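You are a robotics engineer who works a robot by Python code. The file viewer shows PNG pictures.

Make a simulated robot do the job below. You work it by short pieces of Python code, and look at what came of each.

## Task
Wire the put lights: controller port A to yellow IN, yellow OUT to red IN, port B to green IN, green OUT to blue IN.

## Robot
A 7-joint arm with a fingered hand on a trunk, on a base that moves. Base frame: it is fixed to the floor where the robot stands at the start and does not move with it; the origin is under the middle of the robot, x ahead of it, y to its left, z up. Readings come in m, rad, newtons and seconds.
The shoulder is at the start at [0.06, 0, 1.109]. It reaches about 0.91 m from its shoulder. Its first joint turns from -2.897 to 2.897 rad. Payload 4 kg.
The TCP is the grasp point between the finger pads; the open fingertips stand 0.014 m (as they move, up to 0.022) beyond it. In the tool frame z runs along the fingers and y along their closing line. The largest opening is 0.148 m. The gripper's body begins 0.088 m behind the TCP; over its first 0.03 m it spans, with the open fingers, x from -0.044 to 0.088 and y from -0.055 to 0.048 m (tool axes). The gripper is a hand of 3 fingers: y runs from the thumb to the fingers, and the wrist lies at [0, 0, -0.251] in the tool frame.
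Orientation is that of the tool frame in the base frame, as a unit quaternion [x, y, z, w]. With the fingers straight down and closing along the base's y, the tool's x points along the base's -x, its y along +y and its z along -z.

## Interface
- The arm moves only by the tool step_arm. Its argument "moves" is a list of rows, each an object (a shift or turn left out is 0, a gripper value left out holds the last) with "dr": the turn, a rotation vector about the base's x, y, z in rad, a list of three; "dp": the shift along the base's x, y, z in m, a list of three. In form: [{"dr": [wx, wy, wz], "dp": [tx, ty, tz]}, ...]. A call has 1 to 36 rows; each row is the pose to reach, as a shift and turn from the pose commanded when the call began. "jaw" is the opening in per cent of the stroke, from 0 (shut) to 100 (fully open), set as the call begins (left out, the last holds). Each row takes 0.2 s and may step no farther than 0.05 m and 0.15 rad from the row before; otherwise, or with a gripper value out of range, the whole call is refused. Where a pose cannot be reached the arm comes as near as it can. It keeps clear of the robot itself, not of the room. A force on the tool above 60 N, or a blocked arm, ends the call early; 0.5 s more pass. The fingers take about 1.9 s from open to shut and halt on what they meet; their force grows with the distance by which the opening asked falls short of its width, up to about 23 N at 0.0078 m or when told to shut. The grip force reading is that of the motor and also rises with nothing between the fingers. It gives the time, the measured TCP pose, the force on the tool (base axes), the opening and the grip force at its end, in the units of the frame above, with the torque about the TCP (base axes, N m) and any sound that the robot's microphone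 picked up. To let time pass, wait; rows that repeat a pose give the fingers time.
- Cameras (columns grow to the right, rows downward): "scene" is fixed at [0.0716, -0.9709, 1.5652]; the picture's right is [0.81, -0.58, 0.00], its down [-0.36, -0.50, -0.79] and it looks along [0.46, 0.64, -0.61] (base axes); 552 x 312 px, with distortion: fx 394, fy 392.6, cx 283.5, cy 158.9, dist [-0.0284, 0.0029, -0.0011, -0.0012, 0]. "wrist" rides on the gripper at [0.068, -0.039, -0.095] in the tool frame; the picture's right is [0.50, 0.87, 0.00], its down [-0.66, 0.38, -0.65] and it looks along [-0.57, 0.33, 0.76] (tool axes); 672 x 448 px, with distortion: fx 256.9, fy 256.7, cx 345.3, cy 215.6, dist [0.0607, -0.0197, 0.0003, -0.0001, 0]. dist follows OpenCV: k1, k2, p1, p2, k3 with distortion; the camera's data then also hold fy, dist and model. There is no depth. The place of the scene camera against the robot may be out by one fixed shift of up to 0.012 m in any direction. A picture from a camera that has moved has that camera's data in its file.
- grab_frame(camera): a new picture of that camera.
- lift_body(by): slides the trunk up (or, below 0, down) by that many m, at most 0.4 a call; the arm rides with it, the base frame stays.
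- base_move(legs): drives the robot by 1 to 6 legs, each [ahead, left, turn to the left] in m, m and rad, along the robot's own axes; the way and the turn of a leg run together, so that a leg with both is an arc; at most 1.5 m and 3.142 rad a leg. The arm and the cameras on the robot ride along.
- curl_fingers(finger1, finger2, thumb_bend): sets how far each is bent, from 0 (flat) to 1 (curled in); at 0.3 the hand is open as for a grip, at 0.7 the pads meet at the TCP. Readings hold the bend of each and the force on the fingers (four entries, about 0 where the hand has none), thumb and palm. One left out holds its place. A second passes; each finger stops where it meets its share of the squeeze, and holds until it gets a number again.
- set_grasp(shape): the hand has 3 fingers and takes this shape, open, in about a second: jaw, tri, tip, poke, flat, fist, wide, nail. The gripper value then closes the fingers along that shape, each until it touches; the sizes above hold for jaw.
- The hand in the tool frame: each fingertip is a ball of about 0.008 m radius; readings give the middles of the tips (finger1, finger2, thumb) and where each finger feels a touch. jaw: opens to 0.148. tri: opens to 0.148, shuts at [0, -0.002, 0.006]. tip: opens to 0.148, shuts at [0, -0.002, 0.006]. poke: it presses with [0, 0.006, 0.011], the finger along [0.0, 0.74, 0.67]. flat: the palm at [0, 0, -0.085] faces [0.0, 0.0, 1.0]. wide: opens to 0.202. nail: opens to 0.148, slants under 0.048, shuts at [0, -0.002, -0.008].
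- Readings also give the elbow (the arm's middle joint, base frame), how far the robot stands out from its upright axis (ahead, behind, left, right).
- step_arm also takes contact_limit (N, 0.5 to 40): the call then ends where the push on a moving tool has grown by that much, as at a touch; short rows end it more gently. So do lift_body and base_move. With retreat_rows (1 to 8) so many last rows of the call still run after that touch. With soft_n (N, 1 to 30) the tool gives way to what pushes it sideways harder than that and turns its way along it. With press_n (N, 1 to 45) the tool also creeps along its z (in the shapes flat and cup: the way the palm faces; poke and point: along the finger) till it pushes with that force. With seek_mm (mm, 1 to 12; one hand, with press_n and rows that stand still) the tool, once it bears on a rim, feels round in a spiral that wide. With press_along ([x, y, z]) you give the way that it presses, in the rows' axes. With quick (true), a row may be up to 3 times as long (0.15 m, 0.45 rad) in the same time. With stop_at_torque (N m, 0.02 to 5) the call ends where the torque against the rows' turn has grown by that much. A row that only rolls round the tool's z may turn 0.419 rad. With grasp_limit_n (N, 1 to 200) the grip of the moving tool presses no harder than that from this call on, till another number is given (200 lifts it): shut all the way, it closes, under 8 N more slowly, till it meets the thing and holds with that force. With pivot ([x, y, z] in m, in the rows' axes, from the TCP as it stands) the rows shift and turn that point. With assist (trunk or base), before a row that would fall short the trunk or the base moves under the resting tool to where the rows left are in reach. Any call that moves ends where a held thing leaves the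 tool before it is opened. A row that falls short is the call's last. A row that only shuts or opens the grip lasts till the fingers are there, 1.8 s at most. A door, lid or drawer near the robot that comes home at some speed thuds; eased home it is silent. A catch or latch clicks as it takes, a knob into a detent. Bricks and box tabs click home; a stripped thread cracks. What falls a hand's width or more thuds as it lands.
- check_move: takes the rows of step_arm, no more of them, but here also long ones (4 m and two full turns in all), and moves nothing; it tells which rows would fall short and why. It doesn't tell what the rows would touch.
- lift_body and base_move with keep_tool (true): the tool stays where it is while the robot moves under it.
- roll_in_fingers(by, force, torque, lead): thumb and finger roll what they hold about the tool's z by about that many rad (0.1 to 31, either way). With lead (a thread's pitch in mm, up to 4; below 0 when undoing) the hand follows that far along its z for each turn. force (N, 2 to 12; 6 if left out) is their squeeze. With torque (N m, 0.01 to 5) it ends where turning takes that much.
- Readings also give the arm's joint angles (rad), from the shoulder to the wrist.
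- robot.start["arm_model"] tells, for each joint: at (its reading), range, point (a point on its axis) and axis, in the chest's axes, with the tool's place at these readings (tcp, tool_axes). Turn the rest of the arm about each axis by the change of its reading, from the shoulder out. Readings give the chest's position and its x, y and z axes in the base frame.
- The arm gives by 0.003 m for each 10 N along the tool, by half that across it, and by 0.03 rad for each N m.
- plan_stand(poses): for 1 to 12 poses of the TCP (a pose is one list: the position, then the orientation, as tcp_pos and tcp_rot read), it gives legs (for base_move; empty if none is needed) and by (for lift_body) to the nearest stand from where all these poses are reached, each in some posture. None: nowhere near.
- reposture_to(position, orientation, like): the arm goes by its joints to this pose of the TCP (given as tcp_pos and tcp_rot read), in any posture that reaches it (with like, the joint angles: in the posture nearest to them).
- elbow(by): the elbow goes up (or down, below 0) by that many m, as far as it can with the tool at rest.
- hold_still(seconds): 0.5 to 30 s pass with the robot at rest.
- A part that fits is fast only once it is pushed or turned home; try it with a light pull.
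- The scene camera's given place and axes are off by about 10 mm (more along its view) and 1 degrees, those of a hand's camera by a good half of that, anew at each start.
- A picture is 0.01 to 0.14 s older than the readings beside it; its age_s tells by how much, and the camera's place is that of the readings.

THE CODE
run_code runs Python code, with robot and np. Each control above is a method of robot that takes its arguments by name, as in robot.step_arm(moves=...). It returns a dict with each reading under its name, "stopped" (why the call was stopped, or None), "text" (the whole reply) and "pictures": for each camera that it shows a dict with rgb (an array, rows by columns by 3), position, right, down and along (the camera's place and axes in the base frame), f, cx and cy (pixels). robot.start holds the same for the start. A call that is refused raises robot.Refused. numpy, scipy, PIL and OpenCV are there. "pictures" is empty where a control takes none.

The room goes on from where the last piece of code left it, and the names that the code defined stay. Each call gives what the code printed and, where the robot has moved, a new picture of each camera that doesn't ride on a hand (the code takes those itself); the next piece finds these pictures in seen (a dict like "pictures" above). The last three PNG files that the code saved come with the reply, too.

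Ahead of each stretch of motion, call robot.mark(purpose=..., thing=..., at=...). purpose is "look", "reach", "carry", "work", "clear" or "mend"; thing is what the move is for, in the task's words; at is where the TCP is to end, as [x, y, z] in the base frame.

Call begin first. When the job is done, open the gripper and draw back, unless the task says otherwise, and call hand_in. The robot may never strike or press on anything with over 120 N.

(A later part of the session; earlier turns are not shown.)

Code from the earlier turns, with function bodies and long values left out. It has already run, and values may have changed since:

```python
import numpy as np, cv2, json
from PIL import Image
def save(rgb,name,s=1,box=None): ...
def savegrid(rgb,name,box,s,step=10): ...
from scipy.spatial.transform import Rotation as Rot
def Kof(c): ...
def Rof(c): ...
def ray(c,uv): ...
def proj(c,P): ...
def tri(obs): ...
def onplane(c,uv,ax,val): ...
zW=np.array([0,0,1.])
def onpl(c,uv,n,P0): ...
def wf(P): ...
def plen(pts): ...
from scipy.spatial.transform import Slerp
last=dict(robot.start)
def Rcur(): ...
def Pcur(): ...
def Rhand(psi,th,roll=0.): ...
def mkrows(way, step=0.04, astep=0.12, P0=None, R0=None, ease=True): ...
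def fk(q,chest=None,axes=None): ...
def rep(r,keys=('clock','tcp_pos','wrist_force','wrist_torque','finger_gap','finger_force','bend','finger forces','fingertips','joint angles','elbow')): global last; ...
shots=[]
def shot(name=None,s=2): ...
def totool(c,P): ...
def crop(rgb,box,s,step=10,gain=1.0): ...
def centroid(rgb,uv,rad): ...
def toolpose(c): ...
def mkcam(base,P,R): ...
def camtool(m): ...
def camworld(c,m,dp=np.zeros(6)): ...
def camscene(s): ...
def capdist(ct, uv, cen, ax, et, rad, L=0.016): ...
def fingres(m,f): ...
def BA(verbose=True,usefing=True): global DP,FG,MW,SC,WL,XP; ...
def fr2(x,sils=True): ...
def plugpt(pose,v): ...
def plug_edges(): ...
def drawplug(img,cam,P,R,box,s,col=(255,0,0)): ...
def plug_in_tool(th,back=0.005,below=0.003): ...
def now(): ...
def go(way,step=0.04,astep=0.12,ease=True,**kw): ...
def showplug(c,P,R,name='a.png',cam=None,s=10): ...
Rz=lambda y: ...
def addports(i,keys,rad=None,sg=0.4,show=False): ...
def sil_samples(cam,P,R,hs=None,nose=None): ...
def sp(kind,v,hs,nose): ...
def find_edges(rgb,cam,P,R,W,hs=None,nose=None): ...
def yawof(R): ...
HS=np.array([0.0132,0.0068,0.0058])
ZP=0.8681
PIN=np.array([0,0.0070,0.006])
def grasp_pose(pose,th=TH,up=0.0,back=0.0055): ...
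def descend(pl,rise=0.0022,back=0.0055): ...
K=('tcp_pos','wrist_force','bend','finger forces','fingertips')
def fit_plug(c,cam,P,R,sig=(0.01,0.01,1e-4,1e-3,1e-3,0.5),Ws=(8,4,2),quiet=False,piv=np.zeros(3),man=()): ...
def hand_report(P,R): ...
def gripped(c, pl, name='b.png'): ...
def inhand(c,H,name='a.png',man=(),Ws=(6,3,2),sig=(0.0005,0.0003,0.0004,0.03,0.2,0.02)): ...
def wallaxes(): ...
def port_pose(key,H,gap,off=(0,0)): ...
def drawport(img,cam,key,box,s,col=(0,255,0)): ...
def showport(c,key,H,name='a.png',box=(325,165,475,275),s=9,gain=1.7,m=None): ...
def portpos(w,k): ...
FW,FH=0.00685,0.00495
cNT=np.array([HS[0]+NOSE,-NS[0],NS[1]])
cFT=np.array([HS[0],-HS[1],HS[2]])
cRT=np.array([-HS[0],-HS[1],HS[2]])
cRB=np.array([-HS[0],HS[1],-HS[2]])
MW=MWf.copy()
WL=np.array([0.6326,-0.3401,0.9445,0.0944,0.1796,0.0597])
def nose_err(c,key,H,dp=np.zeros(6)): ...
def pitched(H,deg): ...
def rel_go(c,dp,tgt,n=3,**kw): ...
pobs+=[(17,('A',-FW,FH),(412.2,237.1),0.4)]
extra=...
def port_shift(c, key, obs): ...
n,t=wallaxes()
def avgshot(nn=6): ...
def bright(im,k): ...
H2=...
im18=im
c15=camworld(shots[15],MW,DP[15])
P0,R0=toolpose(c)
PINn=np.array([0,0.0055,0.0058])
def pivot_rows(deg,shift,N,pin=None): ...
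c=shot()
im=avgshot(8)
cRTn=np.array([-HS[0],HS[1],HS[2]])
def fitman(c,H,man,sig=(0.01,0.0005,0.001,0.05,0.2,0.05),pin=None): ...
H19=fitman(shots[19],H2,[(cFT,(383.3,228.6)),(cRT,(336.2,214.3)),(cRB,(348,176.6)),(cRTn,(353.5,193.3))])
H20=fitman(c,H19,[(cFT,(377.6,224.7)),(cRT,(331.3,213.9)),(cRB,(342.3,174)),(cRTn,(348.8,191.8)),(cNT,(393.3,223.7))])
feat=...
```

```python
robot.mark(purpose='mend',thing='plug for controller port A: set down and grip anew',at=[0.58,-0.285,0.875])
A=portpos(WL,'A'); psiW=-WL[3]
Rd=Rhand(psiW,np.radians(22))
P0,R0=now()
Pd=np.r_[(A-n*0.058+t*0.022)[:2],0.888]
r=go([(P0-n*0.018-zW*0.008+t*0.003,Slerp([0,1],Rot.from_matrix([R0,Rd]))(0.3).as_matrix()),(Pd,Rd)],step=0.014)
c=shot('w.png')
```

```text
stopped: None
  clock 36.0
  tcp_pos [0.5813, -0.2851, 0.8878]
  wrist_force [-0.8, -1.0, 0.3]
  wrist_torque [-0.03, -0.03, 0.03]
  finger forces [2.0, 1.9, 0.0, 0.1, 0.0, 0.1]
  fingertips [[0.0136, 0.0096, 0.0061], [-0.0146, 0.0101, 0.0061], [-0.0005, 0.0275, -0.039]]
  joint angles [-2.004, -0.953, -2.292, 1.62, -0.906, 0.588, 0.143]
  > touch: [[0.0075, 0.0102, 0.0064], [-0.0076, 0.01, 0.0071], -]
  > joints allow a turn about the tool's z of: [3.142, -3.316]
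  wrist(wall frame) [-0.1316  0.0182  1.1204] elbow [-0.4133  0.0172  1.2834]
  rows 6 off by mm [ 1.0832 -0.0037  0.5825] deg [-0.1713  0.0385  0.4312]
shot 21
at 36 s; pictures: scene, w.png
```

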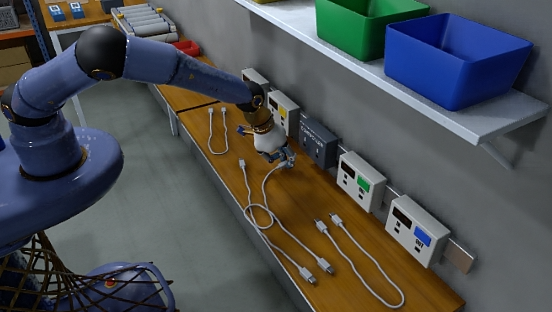

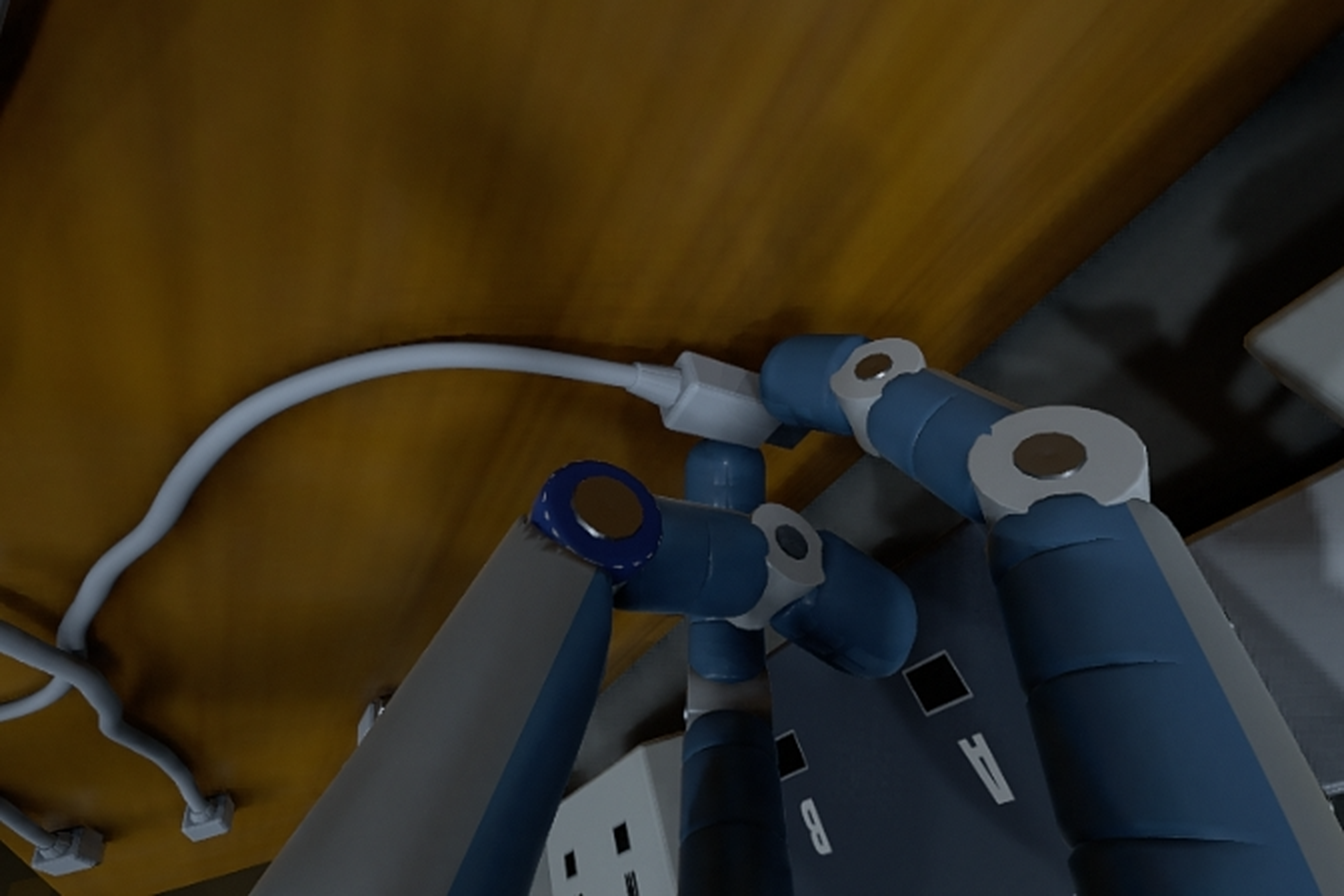

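```python
addports(21,['A','gIN','gOUT'],sg=0.4)
rows=[{'dp':[0,0,-z]} for z in (0.004,0.008,0.010,0.0115,0.013,0.0145,0.016)]
r=rep(robot.step_arm(moves=rows,contact_limit=1.5),K); print(now()[0])
c=shot()
r=rep(robot.curl_fingers(finger1=0.61,finger2=0.61),K)
c=shot('w.png')
so=BA()
P,R=toolpose(c); P,R=fit_plug(c,camworld(c,MW),np.r_[(P+R@H20[0])[:2],ZP],Rz(psiW)); pl=np.r_[P,yawof(R)]; print(pl,np.degrees(pl[3])); showplug(c,P,R,s=8)
```

```text
21 A pred [467.4397 340.7742] diff [-0.1877  0.3366]
21 gIN pred [310.4651 418.3627] diff [-0.165   0.3508]
21 gOUT pred [284.9204 431.4793] diff [-0.1963  0.4469]
stopped: stopped in row 7: the force on the tool changed by as much as was asked; the commanded pose now lies on the row's line, as far along as the tool got
  tcp_pos [0.5799, -0.286, 0.8727]
  wrist_force [-0.4, 0.1, 1.0]
  bend [0.66, 0.65, 1.0]
  finger forces [3.5, 3.3, 0.0, 0.1, 0.1, 0.1]
  fingertips [[0.0143, 0.0072, 0.006], [-0.0146, 0.0101, 0.0061], [-0.0005, 0.0275, -0.039]]
  > touch: [[0.008, 0.0077, 0.0072], [-0.0079, 0.0092, 0.0065], -]
  > joints allow a turn about the tool's z of: [2.967, -3.316]
  > stopped in row 7: the force on the tool changed by as much as was asked; the commanded pose now lies on the row's line, as far along as the tool got
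  wrist(wall frame) [-0.1305  0.017   1.1054] elbow [-0.4115  0.0071  1.2693]
[ 0.5816 -0.2862  0.8736]
shot 22
stopped: None
  tcp_pos [0.58, -0.286, 0.8726]
  wrist_force [0.7, 0.4, -0.8]
  bend [0.61, 0.61, 0.99]
  finger forces [0.0, 0.0, 0.1, 0.0, 0.0, 0.1]
  fingertips [[0.0209, 0.0129, 0.0062], [-0.0213, 0.0119, 0.0064], [-0.0005, 0.0275, -0.039]]
  > mean force: [0.02, 0.0, -0.23]
  wrist(wall frame) [-0.1303  0.0169  1.1053] elbow [-0.4112  0.007   1.2694]
shot 23
cost 40.33197144619194 287
mount [-0.0061 -0.0035  0.0077 -0.0006 -0.0102  0.0065] [0.0003 0.0003 0.0005 0.0011 0.0013 0.0015]
scene [-0.0004 -0.0104 -0.0006 -0.0043 -0.0124 -0.004 ] [0.0074 0.0027 0.0066 0.0034 0.0104 0.0032]
wall [ 0.632  -0.3405  0.9449  0.0947  0.1795  0.0596] [0.0004 0.0003 0.0005 0.002  0.0004 0.0002]
fing [ 0.0215  0.0363  0.0063  0.0092  0.0095 -0.0032  0.0099  0.0102  0.0104 -0.194  -0.3795  0.0008 -0.0003  0.8096  0.3055  0.0001  0.      0.4307  0.5389
  0.0008  0.0004  1.9309  1.1175 -0.0005 -0.0003]
0 [ 0.0654  0.2322 -0.0078  0.8934 -0.1007  1.9072]
1 [-0.2352 -0.3972 -0.1407  0.2097  0.4904 -1.4482]
2 [-0.1461 -0.4839 -0.1325  0.1164  0.549  -1.599 ]
3 [ 0.1636 -0.2277 -0.2248 -0.437   0.3614 -0.1476]
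4 [-0.0185 -0.1776  0.1186  0.3402 -0.1914 -0.2066]
13 [-0.019   0.0122  0.6508  0.5142 -0.815   0.0378]
15 [ 0.1892  0.2749  0.6005 -0.8567 -0.5504  0.6219]
16 [-0.2818  0.1919 -0.4496  0.0684  0.3859  0.1269]
17 [ 0.2073  0.51   -0.151   0.082   0.0578  0.2616]
21 [ 0.0627  0.0615 -0.0686  0.2986  0.0714  0.1431]
edges 17 rms px 1.19 shift mm [ 3.8892 -1.3719 -0.0037] turn deg [0.0007 0.0008 3.3404]
[ 0.5879 -0.2876  0.8681 -0.0363] -2.079340297965883
at 40 s; pictures: scene, w.png, a.png
```

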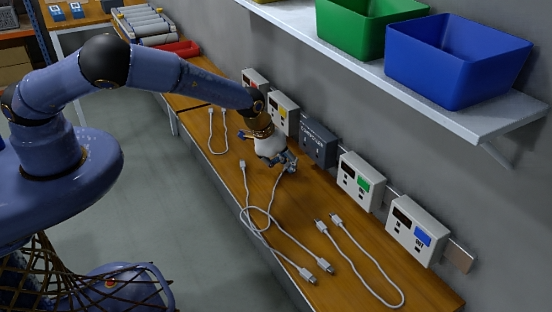

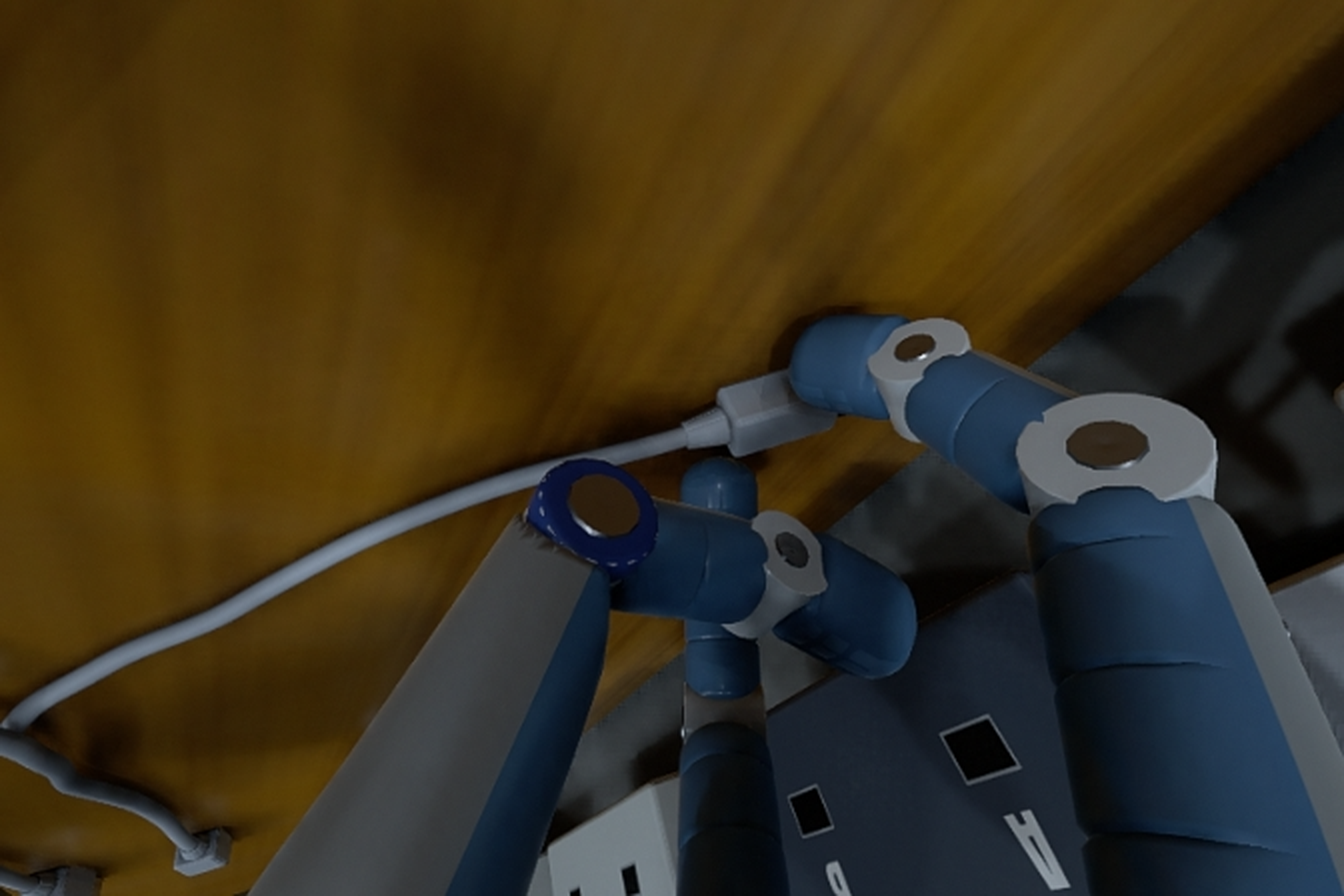

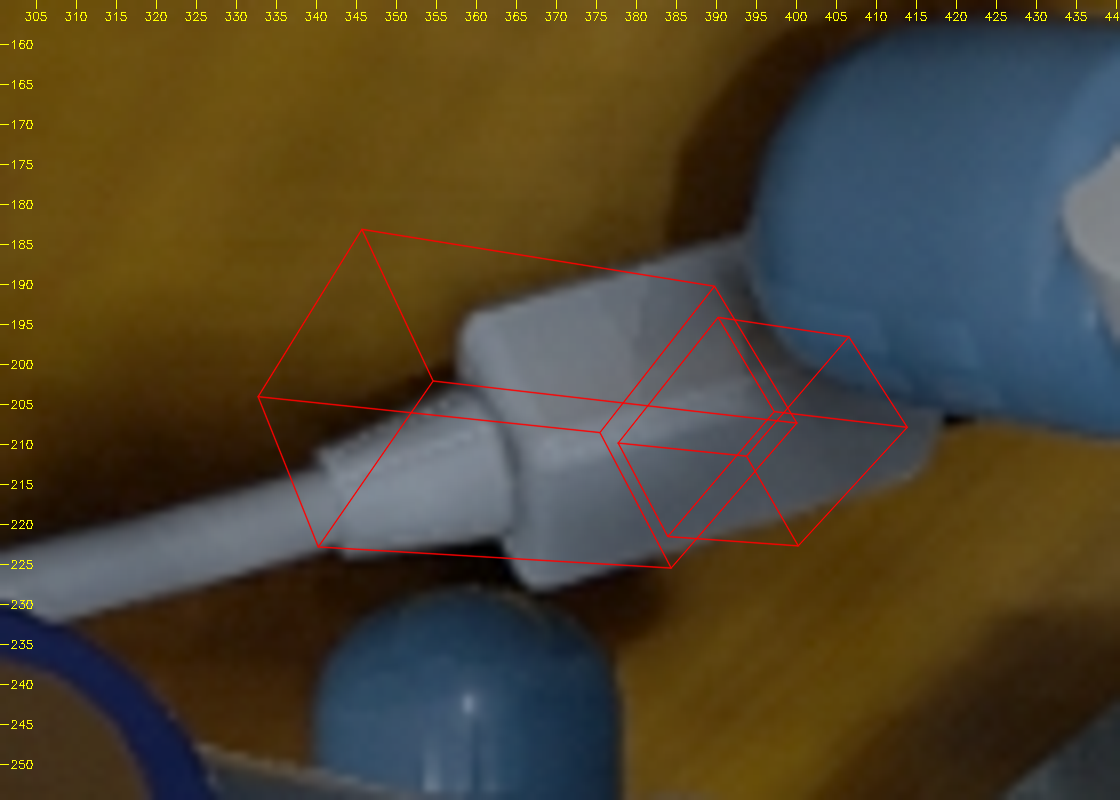

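```python
def plug_from(c,rear,front,cam=None,Ws=(6,3,2),name='a.png',s=8):
    cw=camworld(c,MW) if cam is None else cam
    a_=onplane(cw,rear,2,ZP+HS[2]); b_=onplane(cw,front,2,ZP+HS[2]); yaw=np.arctan2(*(b_-a_)[[1,0]])
    P,R=fit_plug(c,cw,np.r_[((a_+b_)/2)[:2],ZP],Rz(yaw),Ws=Ws); pl=np.r_[P,yawof(R)]; print('plug',pl,'yaw',np.degrees(pl[3]),'wall frame',wfr(P))
    if name: showplug(c,P,R,name=name,s=s)
    return pl
def wfr(P):
    n,t=wallaxes(); d=np.array(P)-portpos(WL,'A'); return np.array([d@n,d@t,P[2]])
pl=plug_from(c,(367,219),(417,205))
P,R=toolpose(c); print('tips',[wfr(P+R@np.array(f)) for f in last['fingertips']])
```

```text
edges 27 rms px 0.3 shift mm [ 0.4455 -1.0201  0.0379] turn deg [-0.002  -0.0042  2.8246]
plug [ 0.5998 -0.2854  0.8681  0.5191] yaw 29.744022409410682 wall frame [-0.0372  0.0219  0.8681]
tips [array([-0.0412,  0.0403,  0.8727]), array([-0.0418, -0.0019,  0.8722]), array([-0.0444,  0.019 ,  0.9201])]
at 40 s; pictures: a.png
```

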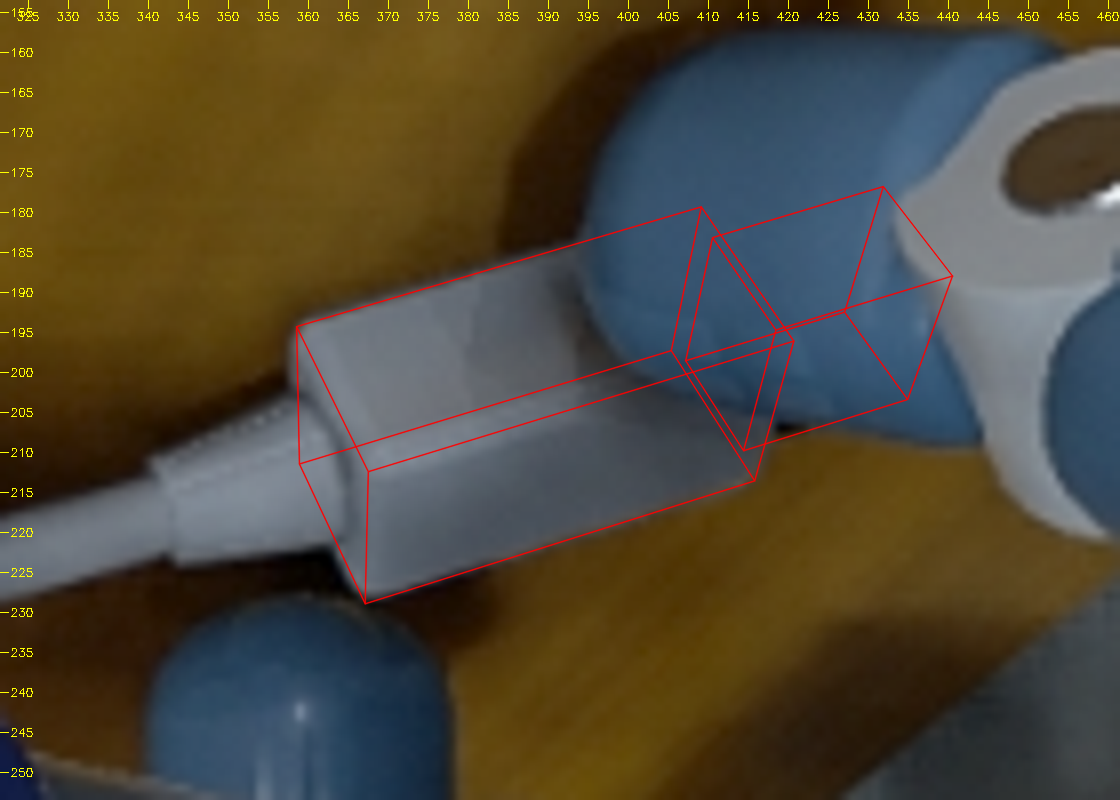

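```python
TH=np.radians(24); PIN=np.array([0,0.0070,0.006]); BACK=0.0102
def grasp_pose(pose,up=0.0,back=None):
    back=BACK if back is None else back
    R=Rhand(pose[3],TH); d=np.array([np.cos(pose[3]),np.sin(pose[3]),0])
    return np.r_[pose[:2],ZP]-back*d+(0.0027+up)*zW-R@PIN,R
def descend(pl,rise=0.0024,back=None,N=None):
    P0,R0=now(); Pg,Rg=grasp_pose(pl,up=0.0005,back=back)
    dr=Rot.from_matrix(Rg@R0.T).as_rotvec(); D=Pg-P0
    if np.linalg.norm(dr)>0.2:
        N=int(np.ceil(np.linalg.norm(dr)/0.13)); prof=[(f,f) for f in np.linspace(0,1,N+1)[1:]]
    else: prof=((0.35,0.7),(0.7,1),(1.0,1))
    rows=[{'dp':[D[0]*g,D[1]*g,D[2]*f],'dr':(dr*g).tolist()} for f,g in prof]+[{'dp':(D-zW*0.001*k).tolist(),'dr':dr.tolist()} for k in range(1,9)]
    rows.append({'dp':(np.array(rows[-1]['dp'])+zW*rise).tolist(),'dr':dr.tolist()})
    r=rep(robot.step_arm(moves=rows,contact_limit=1.5,retreat_rows=1),K)
    P,R=now(); print('at',P,'off grasp mm',(P-grasp_pose(pl,back=back)[0])*1000); return r
def check_between(pl):
    c=shot(); P,R=fit_plug(c,camworld(c,MW),pl[:3],Rz(pl[3]),Ws=(6,3,2)); Pt,Rt=toolpose(c)
    print('pinch in plug',R.T@(Pt+Rt@PIN-P),'yaw diff',np.degrees(yawof(R)-np.arctan2(Rt[1,1],Rt[0,1]))); showplug(c,P,R,s=7)
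    return np.r_[P[:2],ZP,yawof(R)]
r=descend(pl); pl=check_between(pl)
```

```text
stopped: None
  tcp_pos [0.5805, -0.2942, 0.8724]
  wrist_force [-0.9, -0.1, 0.7]
  bend [0.61, 0.61, 1.0]
  finger forces [0.0, 0.1, 0.1, 0.0, 0.0, 0.1]
  fingertips [[0.0215, 0.0125, 0.0054], [-0.0213, 0.0119, 0.0064], [0.0001, 0.0285, -0.038]]
  > joints allow a turn about the tool's z of: [4.014, -2.443]
  > a touch in row 9; it went on from row 14
  wrist(wall frame) [-0.1182 -0.0508  1.1023] elbow [-0.4307 -0.0396  1.193 ]
at [ 0.5801 -0.2939  0.8747] off grasp mm [-3.2298  0.9143  1.2786]
shot 24
edges 31 rms px 0.65 shift mm [0.8825 1.2754 0.0982] turn deg [-0.0029 -0.005   0.6436]
pinch in plug [-0.0134  0.0012  0.0038] yaw diff 0.9541932040490074
at 43 s; pictures: scene, a.png
```

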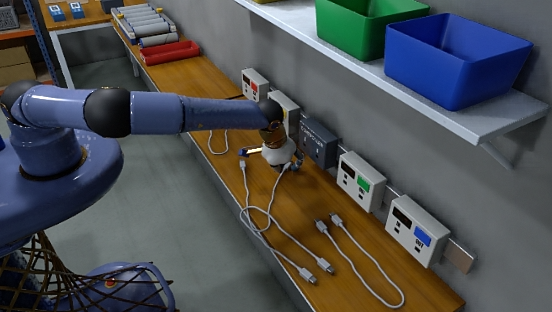

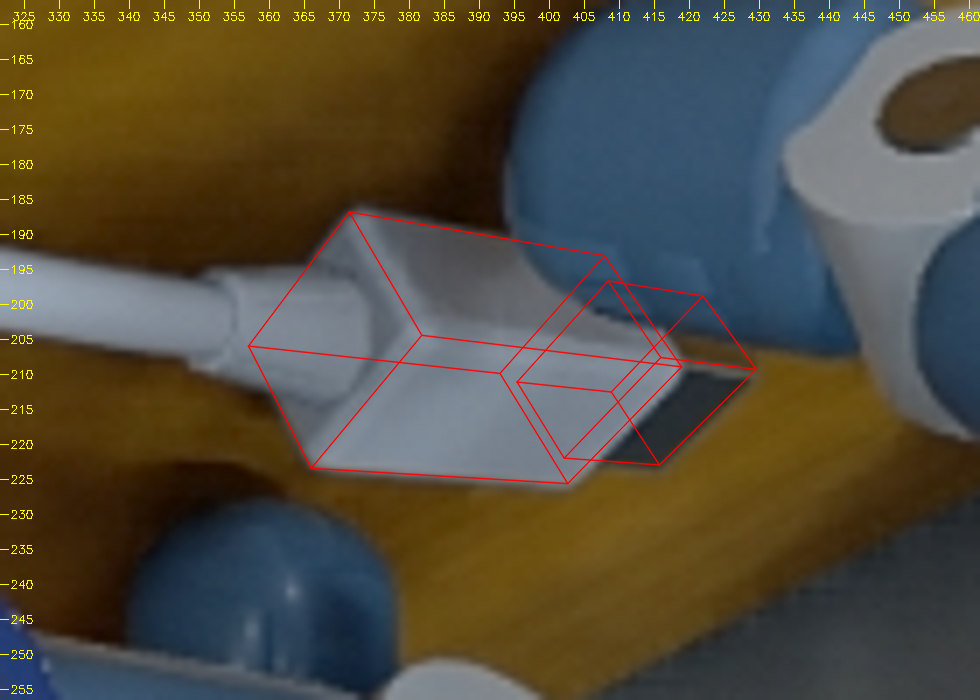

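```python
def between(c,pl,name='a.png'):
    # plug on the bench seen from the hand, height known from the touch
    Pt,Rt=toolpose(c); Rh=Rt.T@Rz(pl[3]); Ph=Rt.T@(pl[:3]-Pt); v=Rh.T@(PIN-Ph); Ph=Ph+Rh[:,2]*(v[2]-0.0025)
    P,R=fit_plug(c,camtool(MW),Ph,Rh,sig=(0.005,0.005,0.0003,0.005,0.005,0.1),Ws=(6,3,2)); hand_report(P,R)
    if name: showplug(c,P,R,name=name,cam=camtool(MW),s=7)
    return P,R
Hb=between(shots[-1],pl,None)
v=Hb[1].T@(PIN-Hb[0]); d=Rz(pl[3])
sh=d@np.array([-BACK-v[0],-v[1],0]); print('shift',sh)
if np.linalg.norm(sh)>0.0012: r=rep(robot.step_arm(moves=[{'dp':sh.tolist()}]),K)
r=rep(robot.curl_fingers(finger1=0.668,finger2=0.668),K)
def gripped(c,pl,name='b.png'):
    Pt,Rt=toolpose(c); Rh=Rt.T@Rz(pl[3]); Ph=PIN+Rh@np.array([0.008,0,-0.0025])
    P,R=fit_plug(c,camtool(MW),Ph,Rh,sig=(0.003,0.0005,0.0004,0.01,0.005,0.06),Ws=(6,3,2)); hand_report(P,R)
    if name: showplug(c,P,R,name=name,cam=camtool(MW),s=7)
    return P,R
c=shot(); H0=gripped(c,pl)
```

```text
edges 30 rms px 0.42 shift mm [-1.7116  1.3423  0.1384] turn deg [-0.0231 -0.0495 -0.7804]
in hand: centre [0.0003 0.0167 0.0129] pinch in plug [-0.0117 -0.0003  0.0024] roll,pitch,yaw deg [-0.1952 -0.0758  0.0971]
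shift [0.0012 0.001  0.    ]
stopped: None
  tcp_pos [0.5817, -0.2954, 0.872]
  wrist_force [0.0, 0.4, 0.5]
  bend [0.61, 0.61, 1.0]
  finger forces [0.0, 0.1, 0.0, 0.0, 0.1, 0.0]
  fingertips [[0.0215, 0.0125, 0.0054], [-0.0213, 0.0119, 0.0064], [0.0001, 0.0285, -0.038]]
  > joints allow a turn about the tool's z of: [4.014, -2.443]
  wrist(wall frame) [-0.1172 -0.05    1.1017] elbow [-0.4296 -0.0393  1.1923]
stopped: None
  tcp_pos [0.5817, -0.2954, 0.872]
  wrist_force [-0.2, -0.2, 0.3]
  bend [0.66, 0.66, 0.99]
  finger forces [3.0, 3.0, 0.1, 0.0, 0.1, 0.0]
  fingertips [[0.0136, 0.0074, 0.0061], [-0.0139, 0.0069, 0.0048], [-0.0005, 0.0279, -0.0387]]
  > mean force: [-0.05, -0.03, 0.16]
  > touch: [[0.0072, 0.0068, 0.0056], [-0.0081, 0.0074, 0.0044], -]
  wrist(wall frame) [-0.1172 -0.05    1.1016] elbow [-0.4296 -0.0393  1.1923]
shot 25
edges 13 rms px 0.22 shift mm [-0.1811 -0.197   0.9057] turn deg [-0.1252 -0.0847  2.0579]
in hand: centre [-0.0001  0.0135  0.0106] pinch in plug [-0.0078  0.0005  0.0016] roll,pitch,yaw deg [-0.3745 -0.1345  3.1226]
at 45 s; pictures: scene, b.png
```

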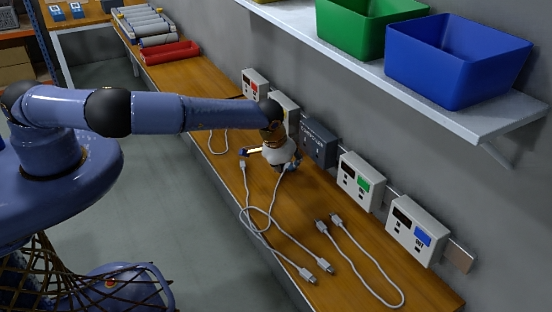

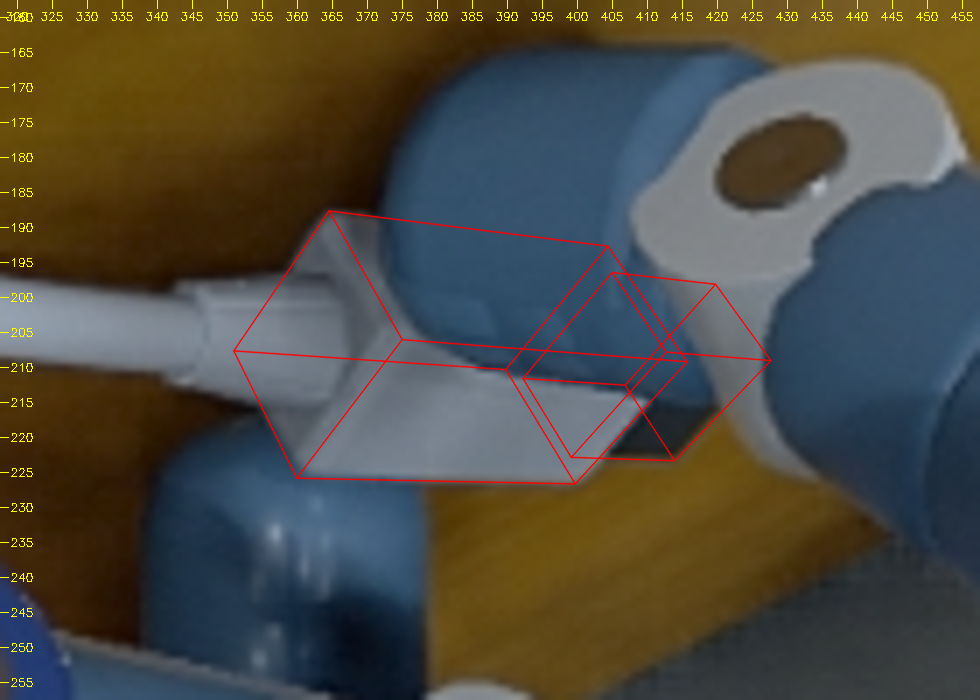

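```python
r=rep(robot.curl_fingers(finger1=0.678,finger2=0.678),K+('finger_force',))
c=shot(); H0=gripped(c,pl)
```

```text
stopped: None
  tcp_pos [0.5812, -0.2939, 0.8743]
  wrist_force [0.7, 0.1, 2.7]
  bend [0.66, 0.66, 1.0]
  finger forces [7.0, 8.1, 0.0, 0.0, 0.1, 0.0]
  fingertips [[0.0126, 0.0062, 0.0073], [-0.0129, 0.0057, 0.0069], [0.0005, 0.0283, -0.0378]]
  finger_force 7.9
  > mean force: [0.06, -0.5, 1.76]
  > touch: [[0.0076, 0.006, 0.0072], [-0.0093, 0.0052, 0.0081], -]
  wrist(wall frame) [-0.1172 -0.0505  1.1028] elbow [-0.4298 -0.039   1.193 ]
shot 26
edges 13 rms px 0.11 shift mm [-0.3773  0.2605 -0.2152] turn deg [0.0204 0.0049 2.3978]
in hand: centre [0.0004 0.0128 0.0116] pinch in plug [-0.0076  0.0001  0.0027] roll,pitch,yaw deg [-0.0145  0.0788  3.2883]
at 46 s; pictures: scene, b.png
```

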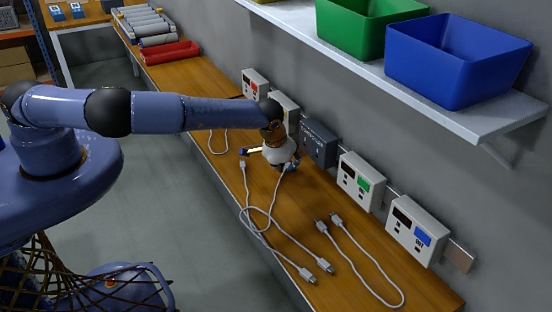

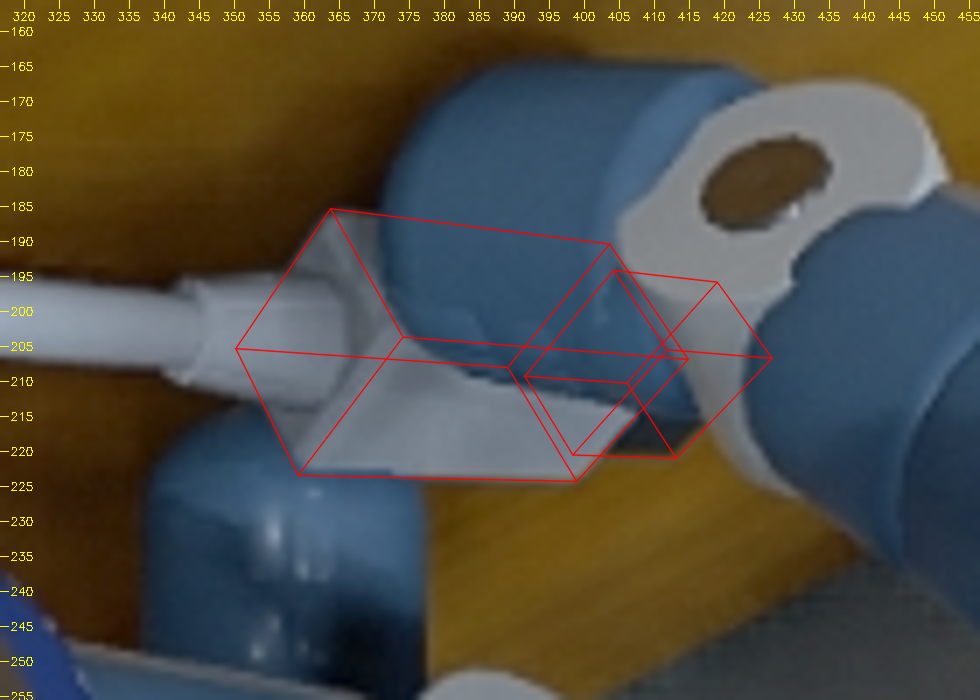

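```python
robot.mark(purpose='carry',thing='plug for controller port A',at=[0.585,-0.308,0.95])
r=rep(robot.step_arm(moves=[{'dp':(zW*z-n*z*0.3).tolist()} for z in (0.005,0.013,0.024)]),K+('finger_force',))
c=shot(); H=inhand(c,H0,sig=(0.001,0.0003,0.002,0.03,0.2,0.02))
```

```text
stopped: None
  tcp_pos [0.5752, -0.2921, 0.8987]
  wrist_force [0.6, -0.1, -0.4]
  bend [0.66, 0.66, 1.0]
  finger forces [5.5, 5.6, 0.0, 0.0, 0.0, 0.0]
  fingertips [[0.014, 0.0085, 0.0056], [-0.0127, 0.0084, 0.0066], [0.0, 0.0281, -0.0389]]
  finger_force 5.6
  > touch: [[0.0081, 0.0088, 0.0065], [-0.0073, 0.0081, 0.0067], -]
  > joints allow a turn about the tool's z of: [4.014, -2.443]
  wrist(wall frame) [-0.1244 -0.0501  1.1263] elbow [-0.4393 -0.0392  1.208 ]
shot 27
edges 13 rms px 0.28 shift mm [1.6716 0.0679 1.462 ] turn deg [ 0.2395 -1.4989  0.8227]
in hand: centre [0.0007 0.0151 0.0108] pinch in plug [-0.0093  0.      0.0013] roll,pitch,yaw deg [ 0.2686 -1.4128  4.1108]
at 47 s; pictures: scene, a.png
```

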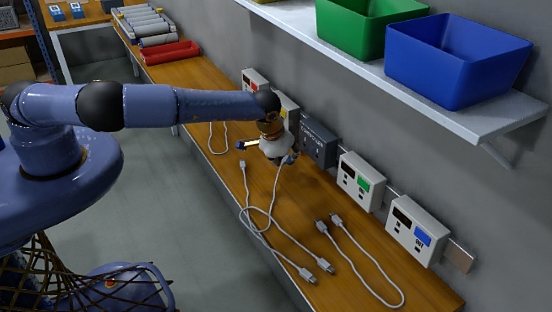

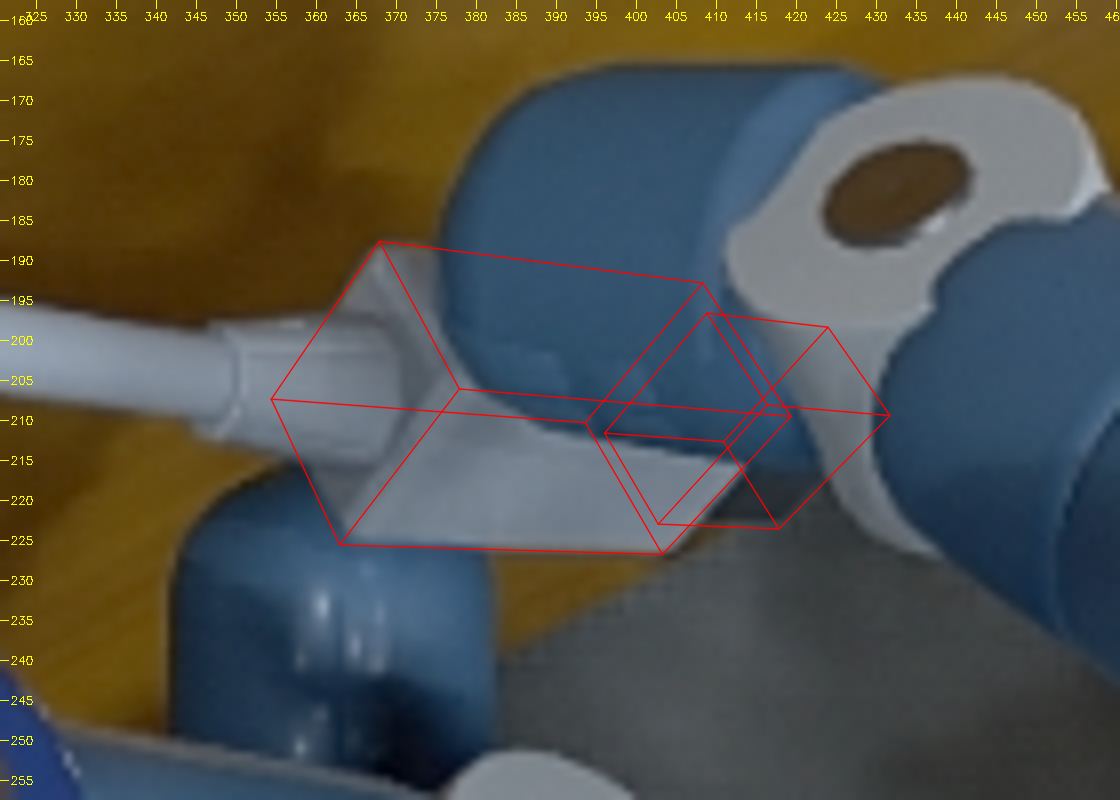

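```python
def now():
    c=robot.grab_frame(camera='wrist')['pictures']['wrist']; P,R=toolpose(c)
    P=0.6*P+0.4*(Pcur()+OFFR@np.ones(1) if False else Pcur()+Rcur()@OFFT)
    R=Slerp([0,1],Rot.from_matrix([R,Rcur()]))(0.4).as_matrix()
    return P,R
dd=np.array([c_['R'].T@(toolpose(c_)[0]-c_['P']) for c_ in shots]); print(dd.mean(0)*1000,dd.std(0)*1000)
dw=np.array([(toolpose(c_)[0]-c_['P']) for c_ in shots]); print(dw.mean(0)*1000,dw.std(0)*1000)
da=np.array([Rot.from_matrix(toolpose(c_)[1]@c_['R'].T).as_rotvec() for c_ in shots]); print(da.mean(0)*1000,da.std(0)*1000)
OFFT=dd.mean(0)
Hn=pitched(H,2.0)
Pp,Rp=port_pose('A',Hn,0.005); P0,R0=now()
Rm=Slerp([0,1],Rot.from_matrix([R0,Rp]))(0.75).as_matrix()
r=go([(Pp-n*0.012-zW*0.008+t*0.003,Rm),(Pp,Rp)],step=0.016,astep=0.11)
c=shot('w.png'); showport(c,'A',Hn)
```

```text
[ 0.0989  1.0823 -0.4016] [0.8378 0.8454 0.819 ]
[0.4281 0.8635 0.7458] [0.7882 0.8804 0.7406]
[ 0.9286 -0.0738  0.8265] [1.4859 1.3018 1.0816]
stopped: None
  clock 48.5
  tcp_pos [0.5886, -0.3079, 0.9469]
  wrist_force [-0.9, 0.4, -0.6]
  wrist_torque [0.01, -0.01, 0.01]
  finger forces [5.8, 5.8, 0.0, 0.0, 0.0, 0.0]
  fingertips [[0.0131, 0.0085, 0.0054], [-0.0127, 0.0084, 0.0066], [0.0, 0.0281, -0.0389]]
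  joint angles [-1.965, -0.946, -2.155, 1.494, -0.908, 0.808, 0.168]
  > touch: [[0.0084, 0.0075, 0.0062], [-0.0073, 0.0075, 0.0054], -]
  > joints allow a turn about the tool's z of: [3.142, -3.316]
  wrist(wall frame) [-0.1135  0.0046  1.1815] elbow [-0.4207  0.0143  1.2889]
  rows 7 off by mm [ 0.9376 -1.3633 -1.5935] deg [-0.2475  0.302   0.0733]
shot 28
at 49 s; pictures: scene, w.png, a.png
```

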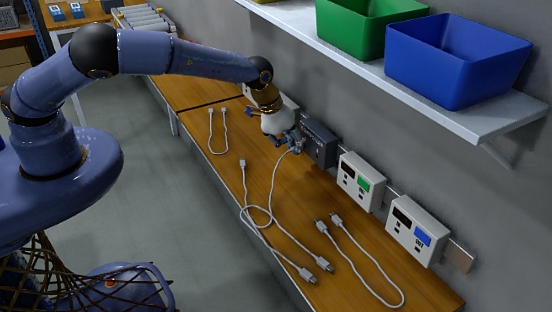

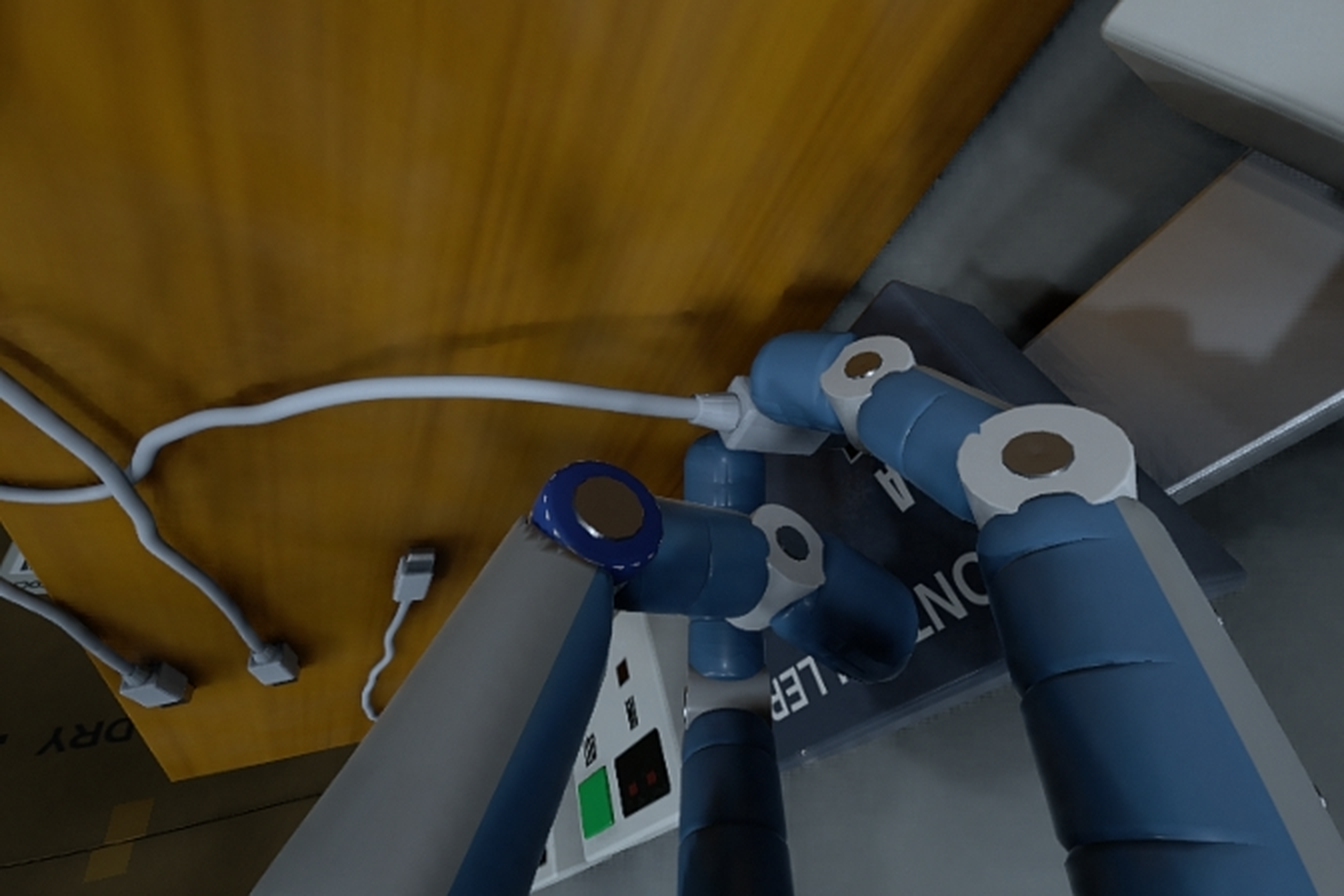

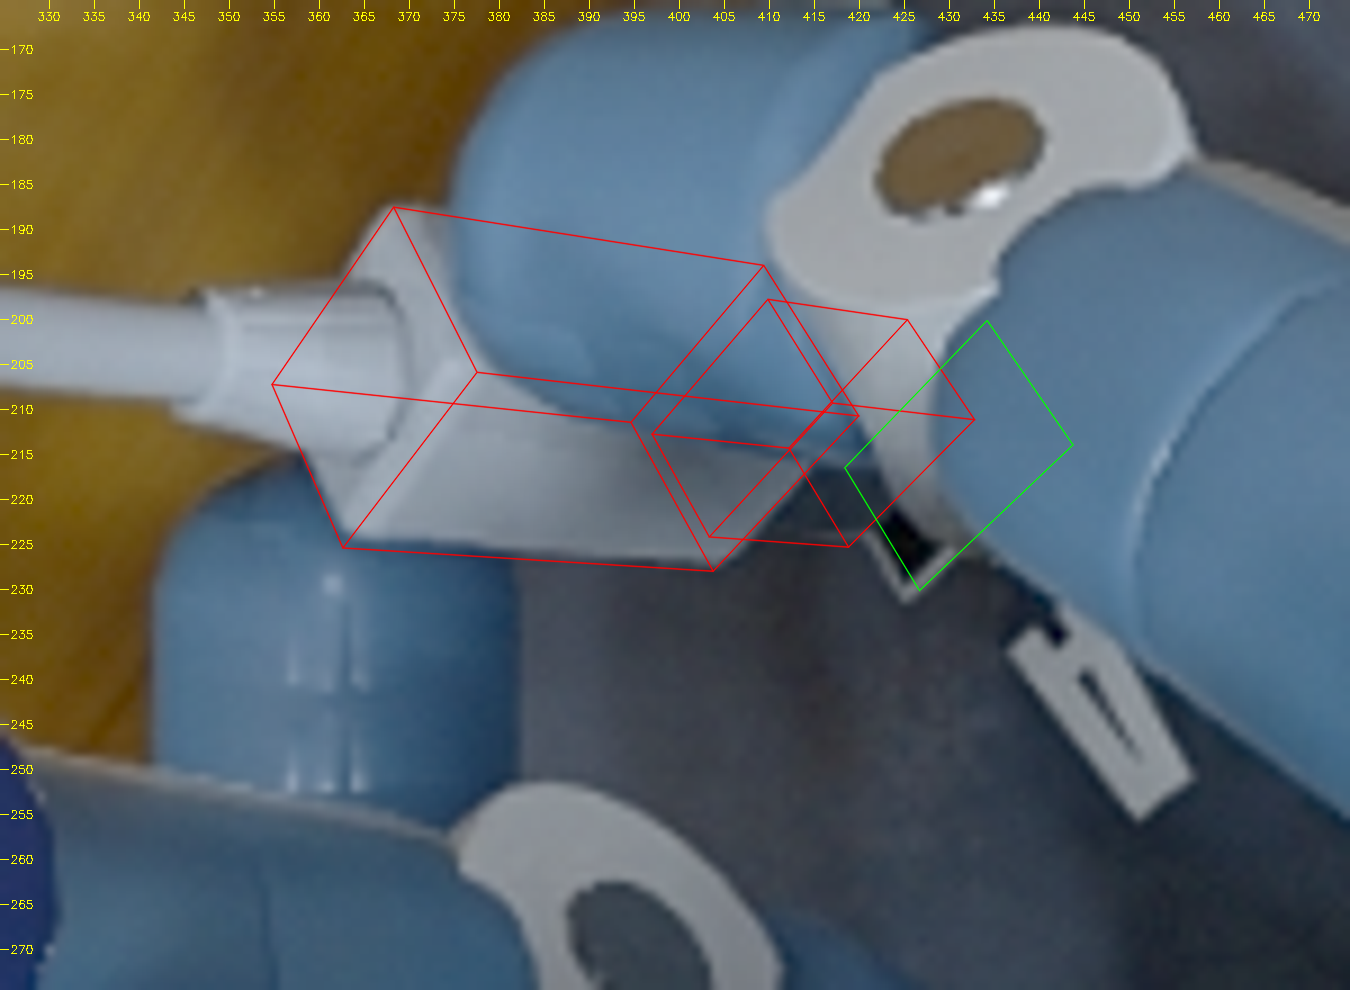

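```python
im=avgshot(8)
Image.fromarray(np.hstack([crop(bright(im,2.5),(395,208,440,243),18,step=5,gain=1.2),crop(im,(535,0,570,35),18,step=5,gain=1.3)])).save('b.png')
pobs+=[(28,('A',-FW,FH),(425.3,230.6),0.3)]
extra+=[('A_l1',28,(436.4,236.8),0.4),('A_l2',28,(451.2,255.9),0.4),('yBR',28,(550.7,15),1.0)]
addports(28,['gIN'],sg=0.5); addports(23,['A','B'],sg=0.4)
so=BA(False); print(DP[28]*1000,WL,MW)
H=inhand(c,Hn,man=[(cFT,(404,227.7)),(cRT,(362.4,224.6)),(cRB,(368,186.8))],Ws=(0,2),name=None,sig=(0.0006,0.0003,0.0004,0.02,0.1,0.02))
e=nose_err(c,'A',H,DP[28]); print(proj(camtool(MW),H[0]+H[1]@cNT))
```

```text
frame diff 1.37132847930839
28 gIN pred [311.6277 334.9793] diff [-0.8199  0.9176]
23 A pred [491.5182 374.9505] diff [-3.1416 -0.4753]
23 B pred [405.9741 406.0804] diff [-1.5711 -0.8511]
[ 0.2653  0.2267 -0.0376  0.6531 -0.0438  0.5595] [ 0.6318 -0.3406  0.945   0.0952  0.1796  0.0596] [-0.0059 -0.0036  0.0075 -0.0007 -0.0099  0.0065]
edges 9 rms px 0.1 shift mm [-0.0766  0.1464 -0.25  ] turn deg [-0.1712 -0.8108  0.349 ]
in hand: centre [0.0009 0.0152 0.0106] pinch in plug [-0.0093 -0.0001  0.0015] roll,pitch,yaw deg [ 0.1879 -4.2297  4.4476]
nose - port (n,t,z) mm [-4.4632  0.3103 -1.6117]  plug roll,pitch,yaw deg [-0.4175 -0.5438  0.5195]
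[[419.1221 225.1827]]
at 50 s; pictures: b.png
```

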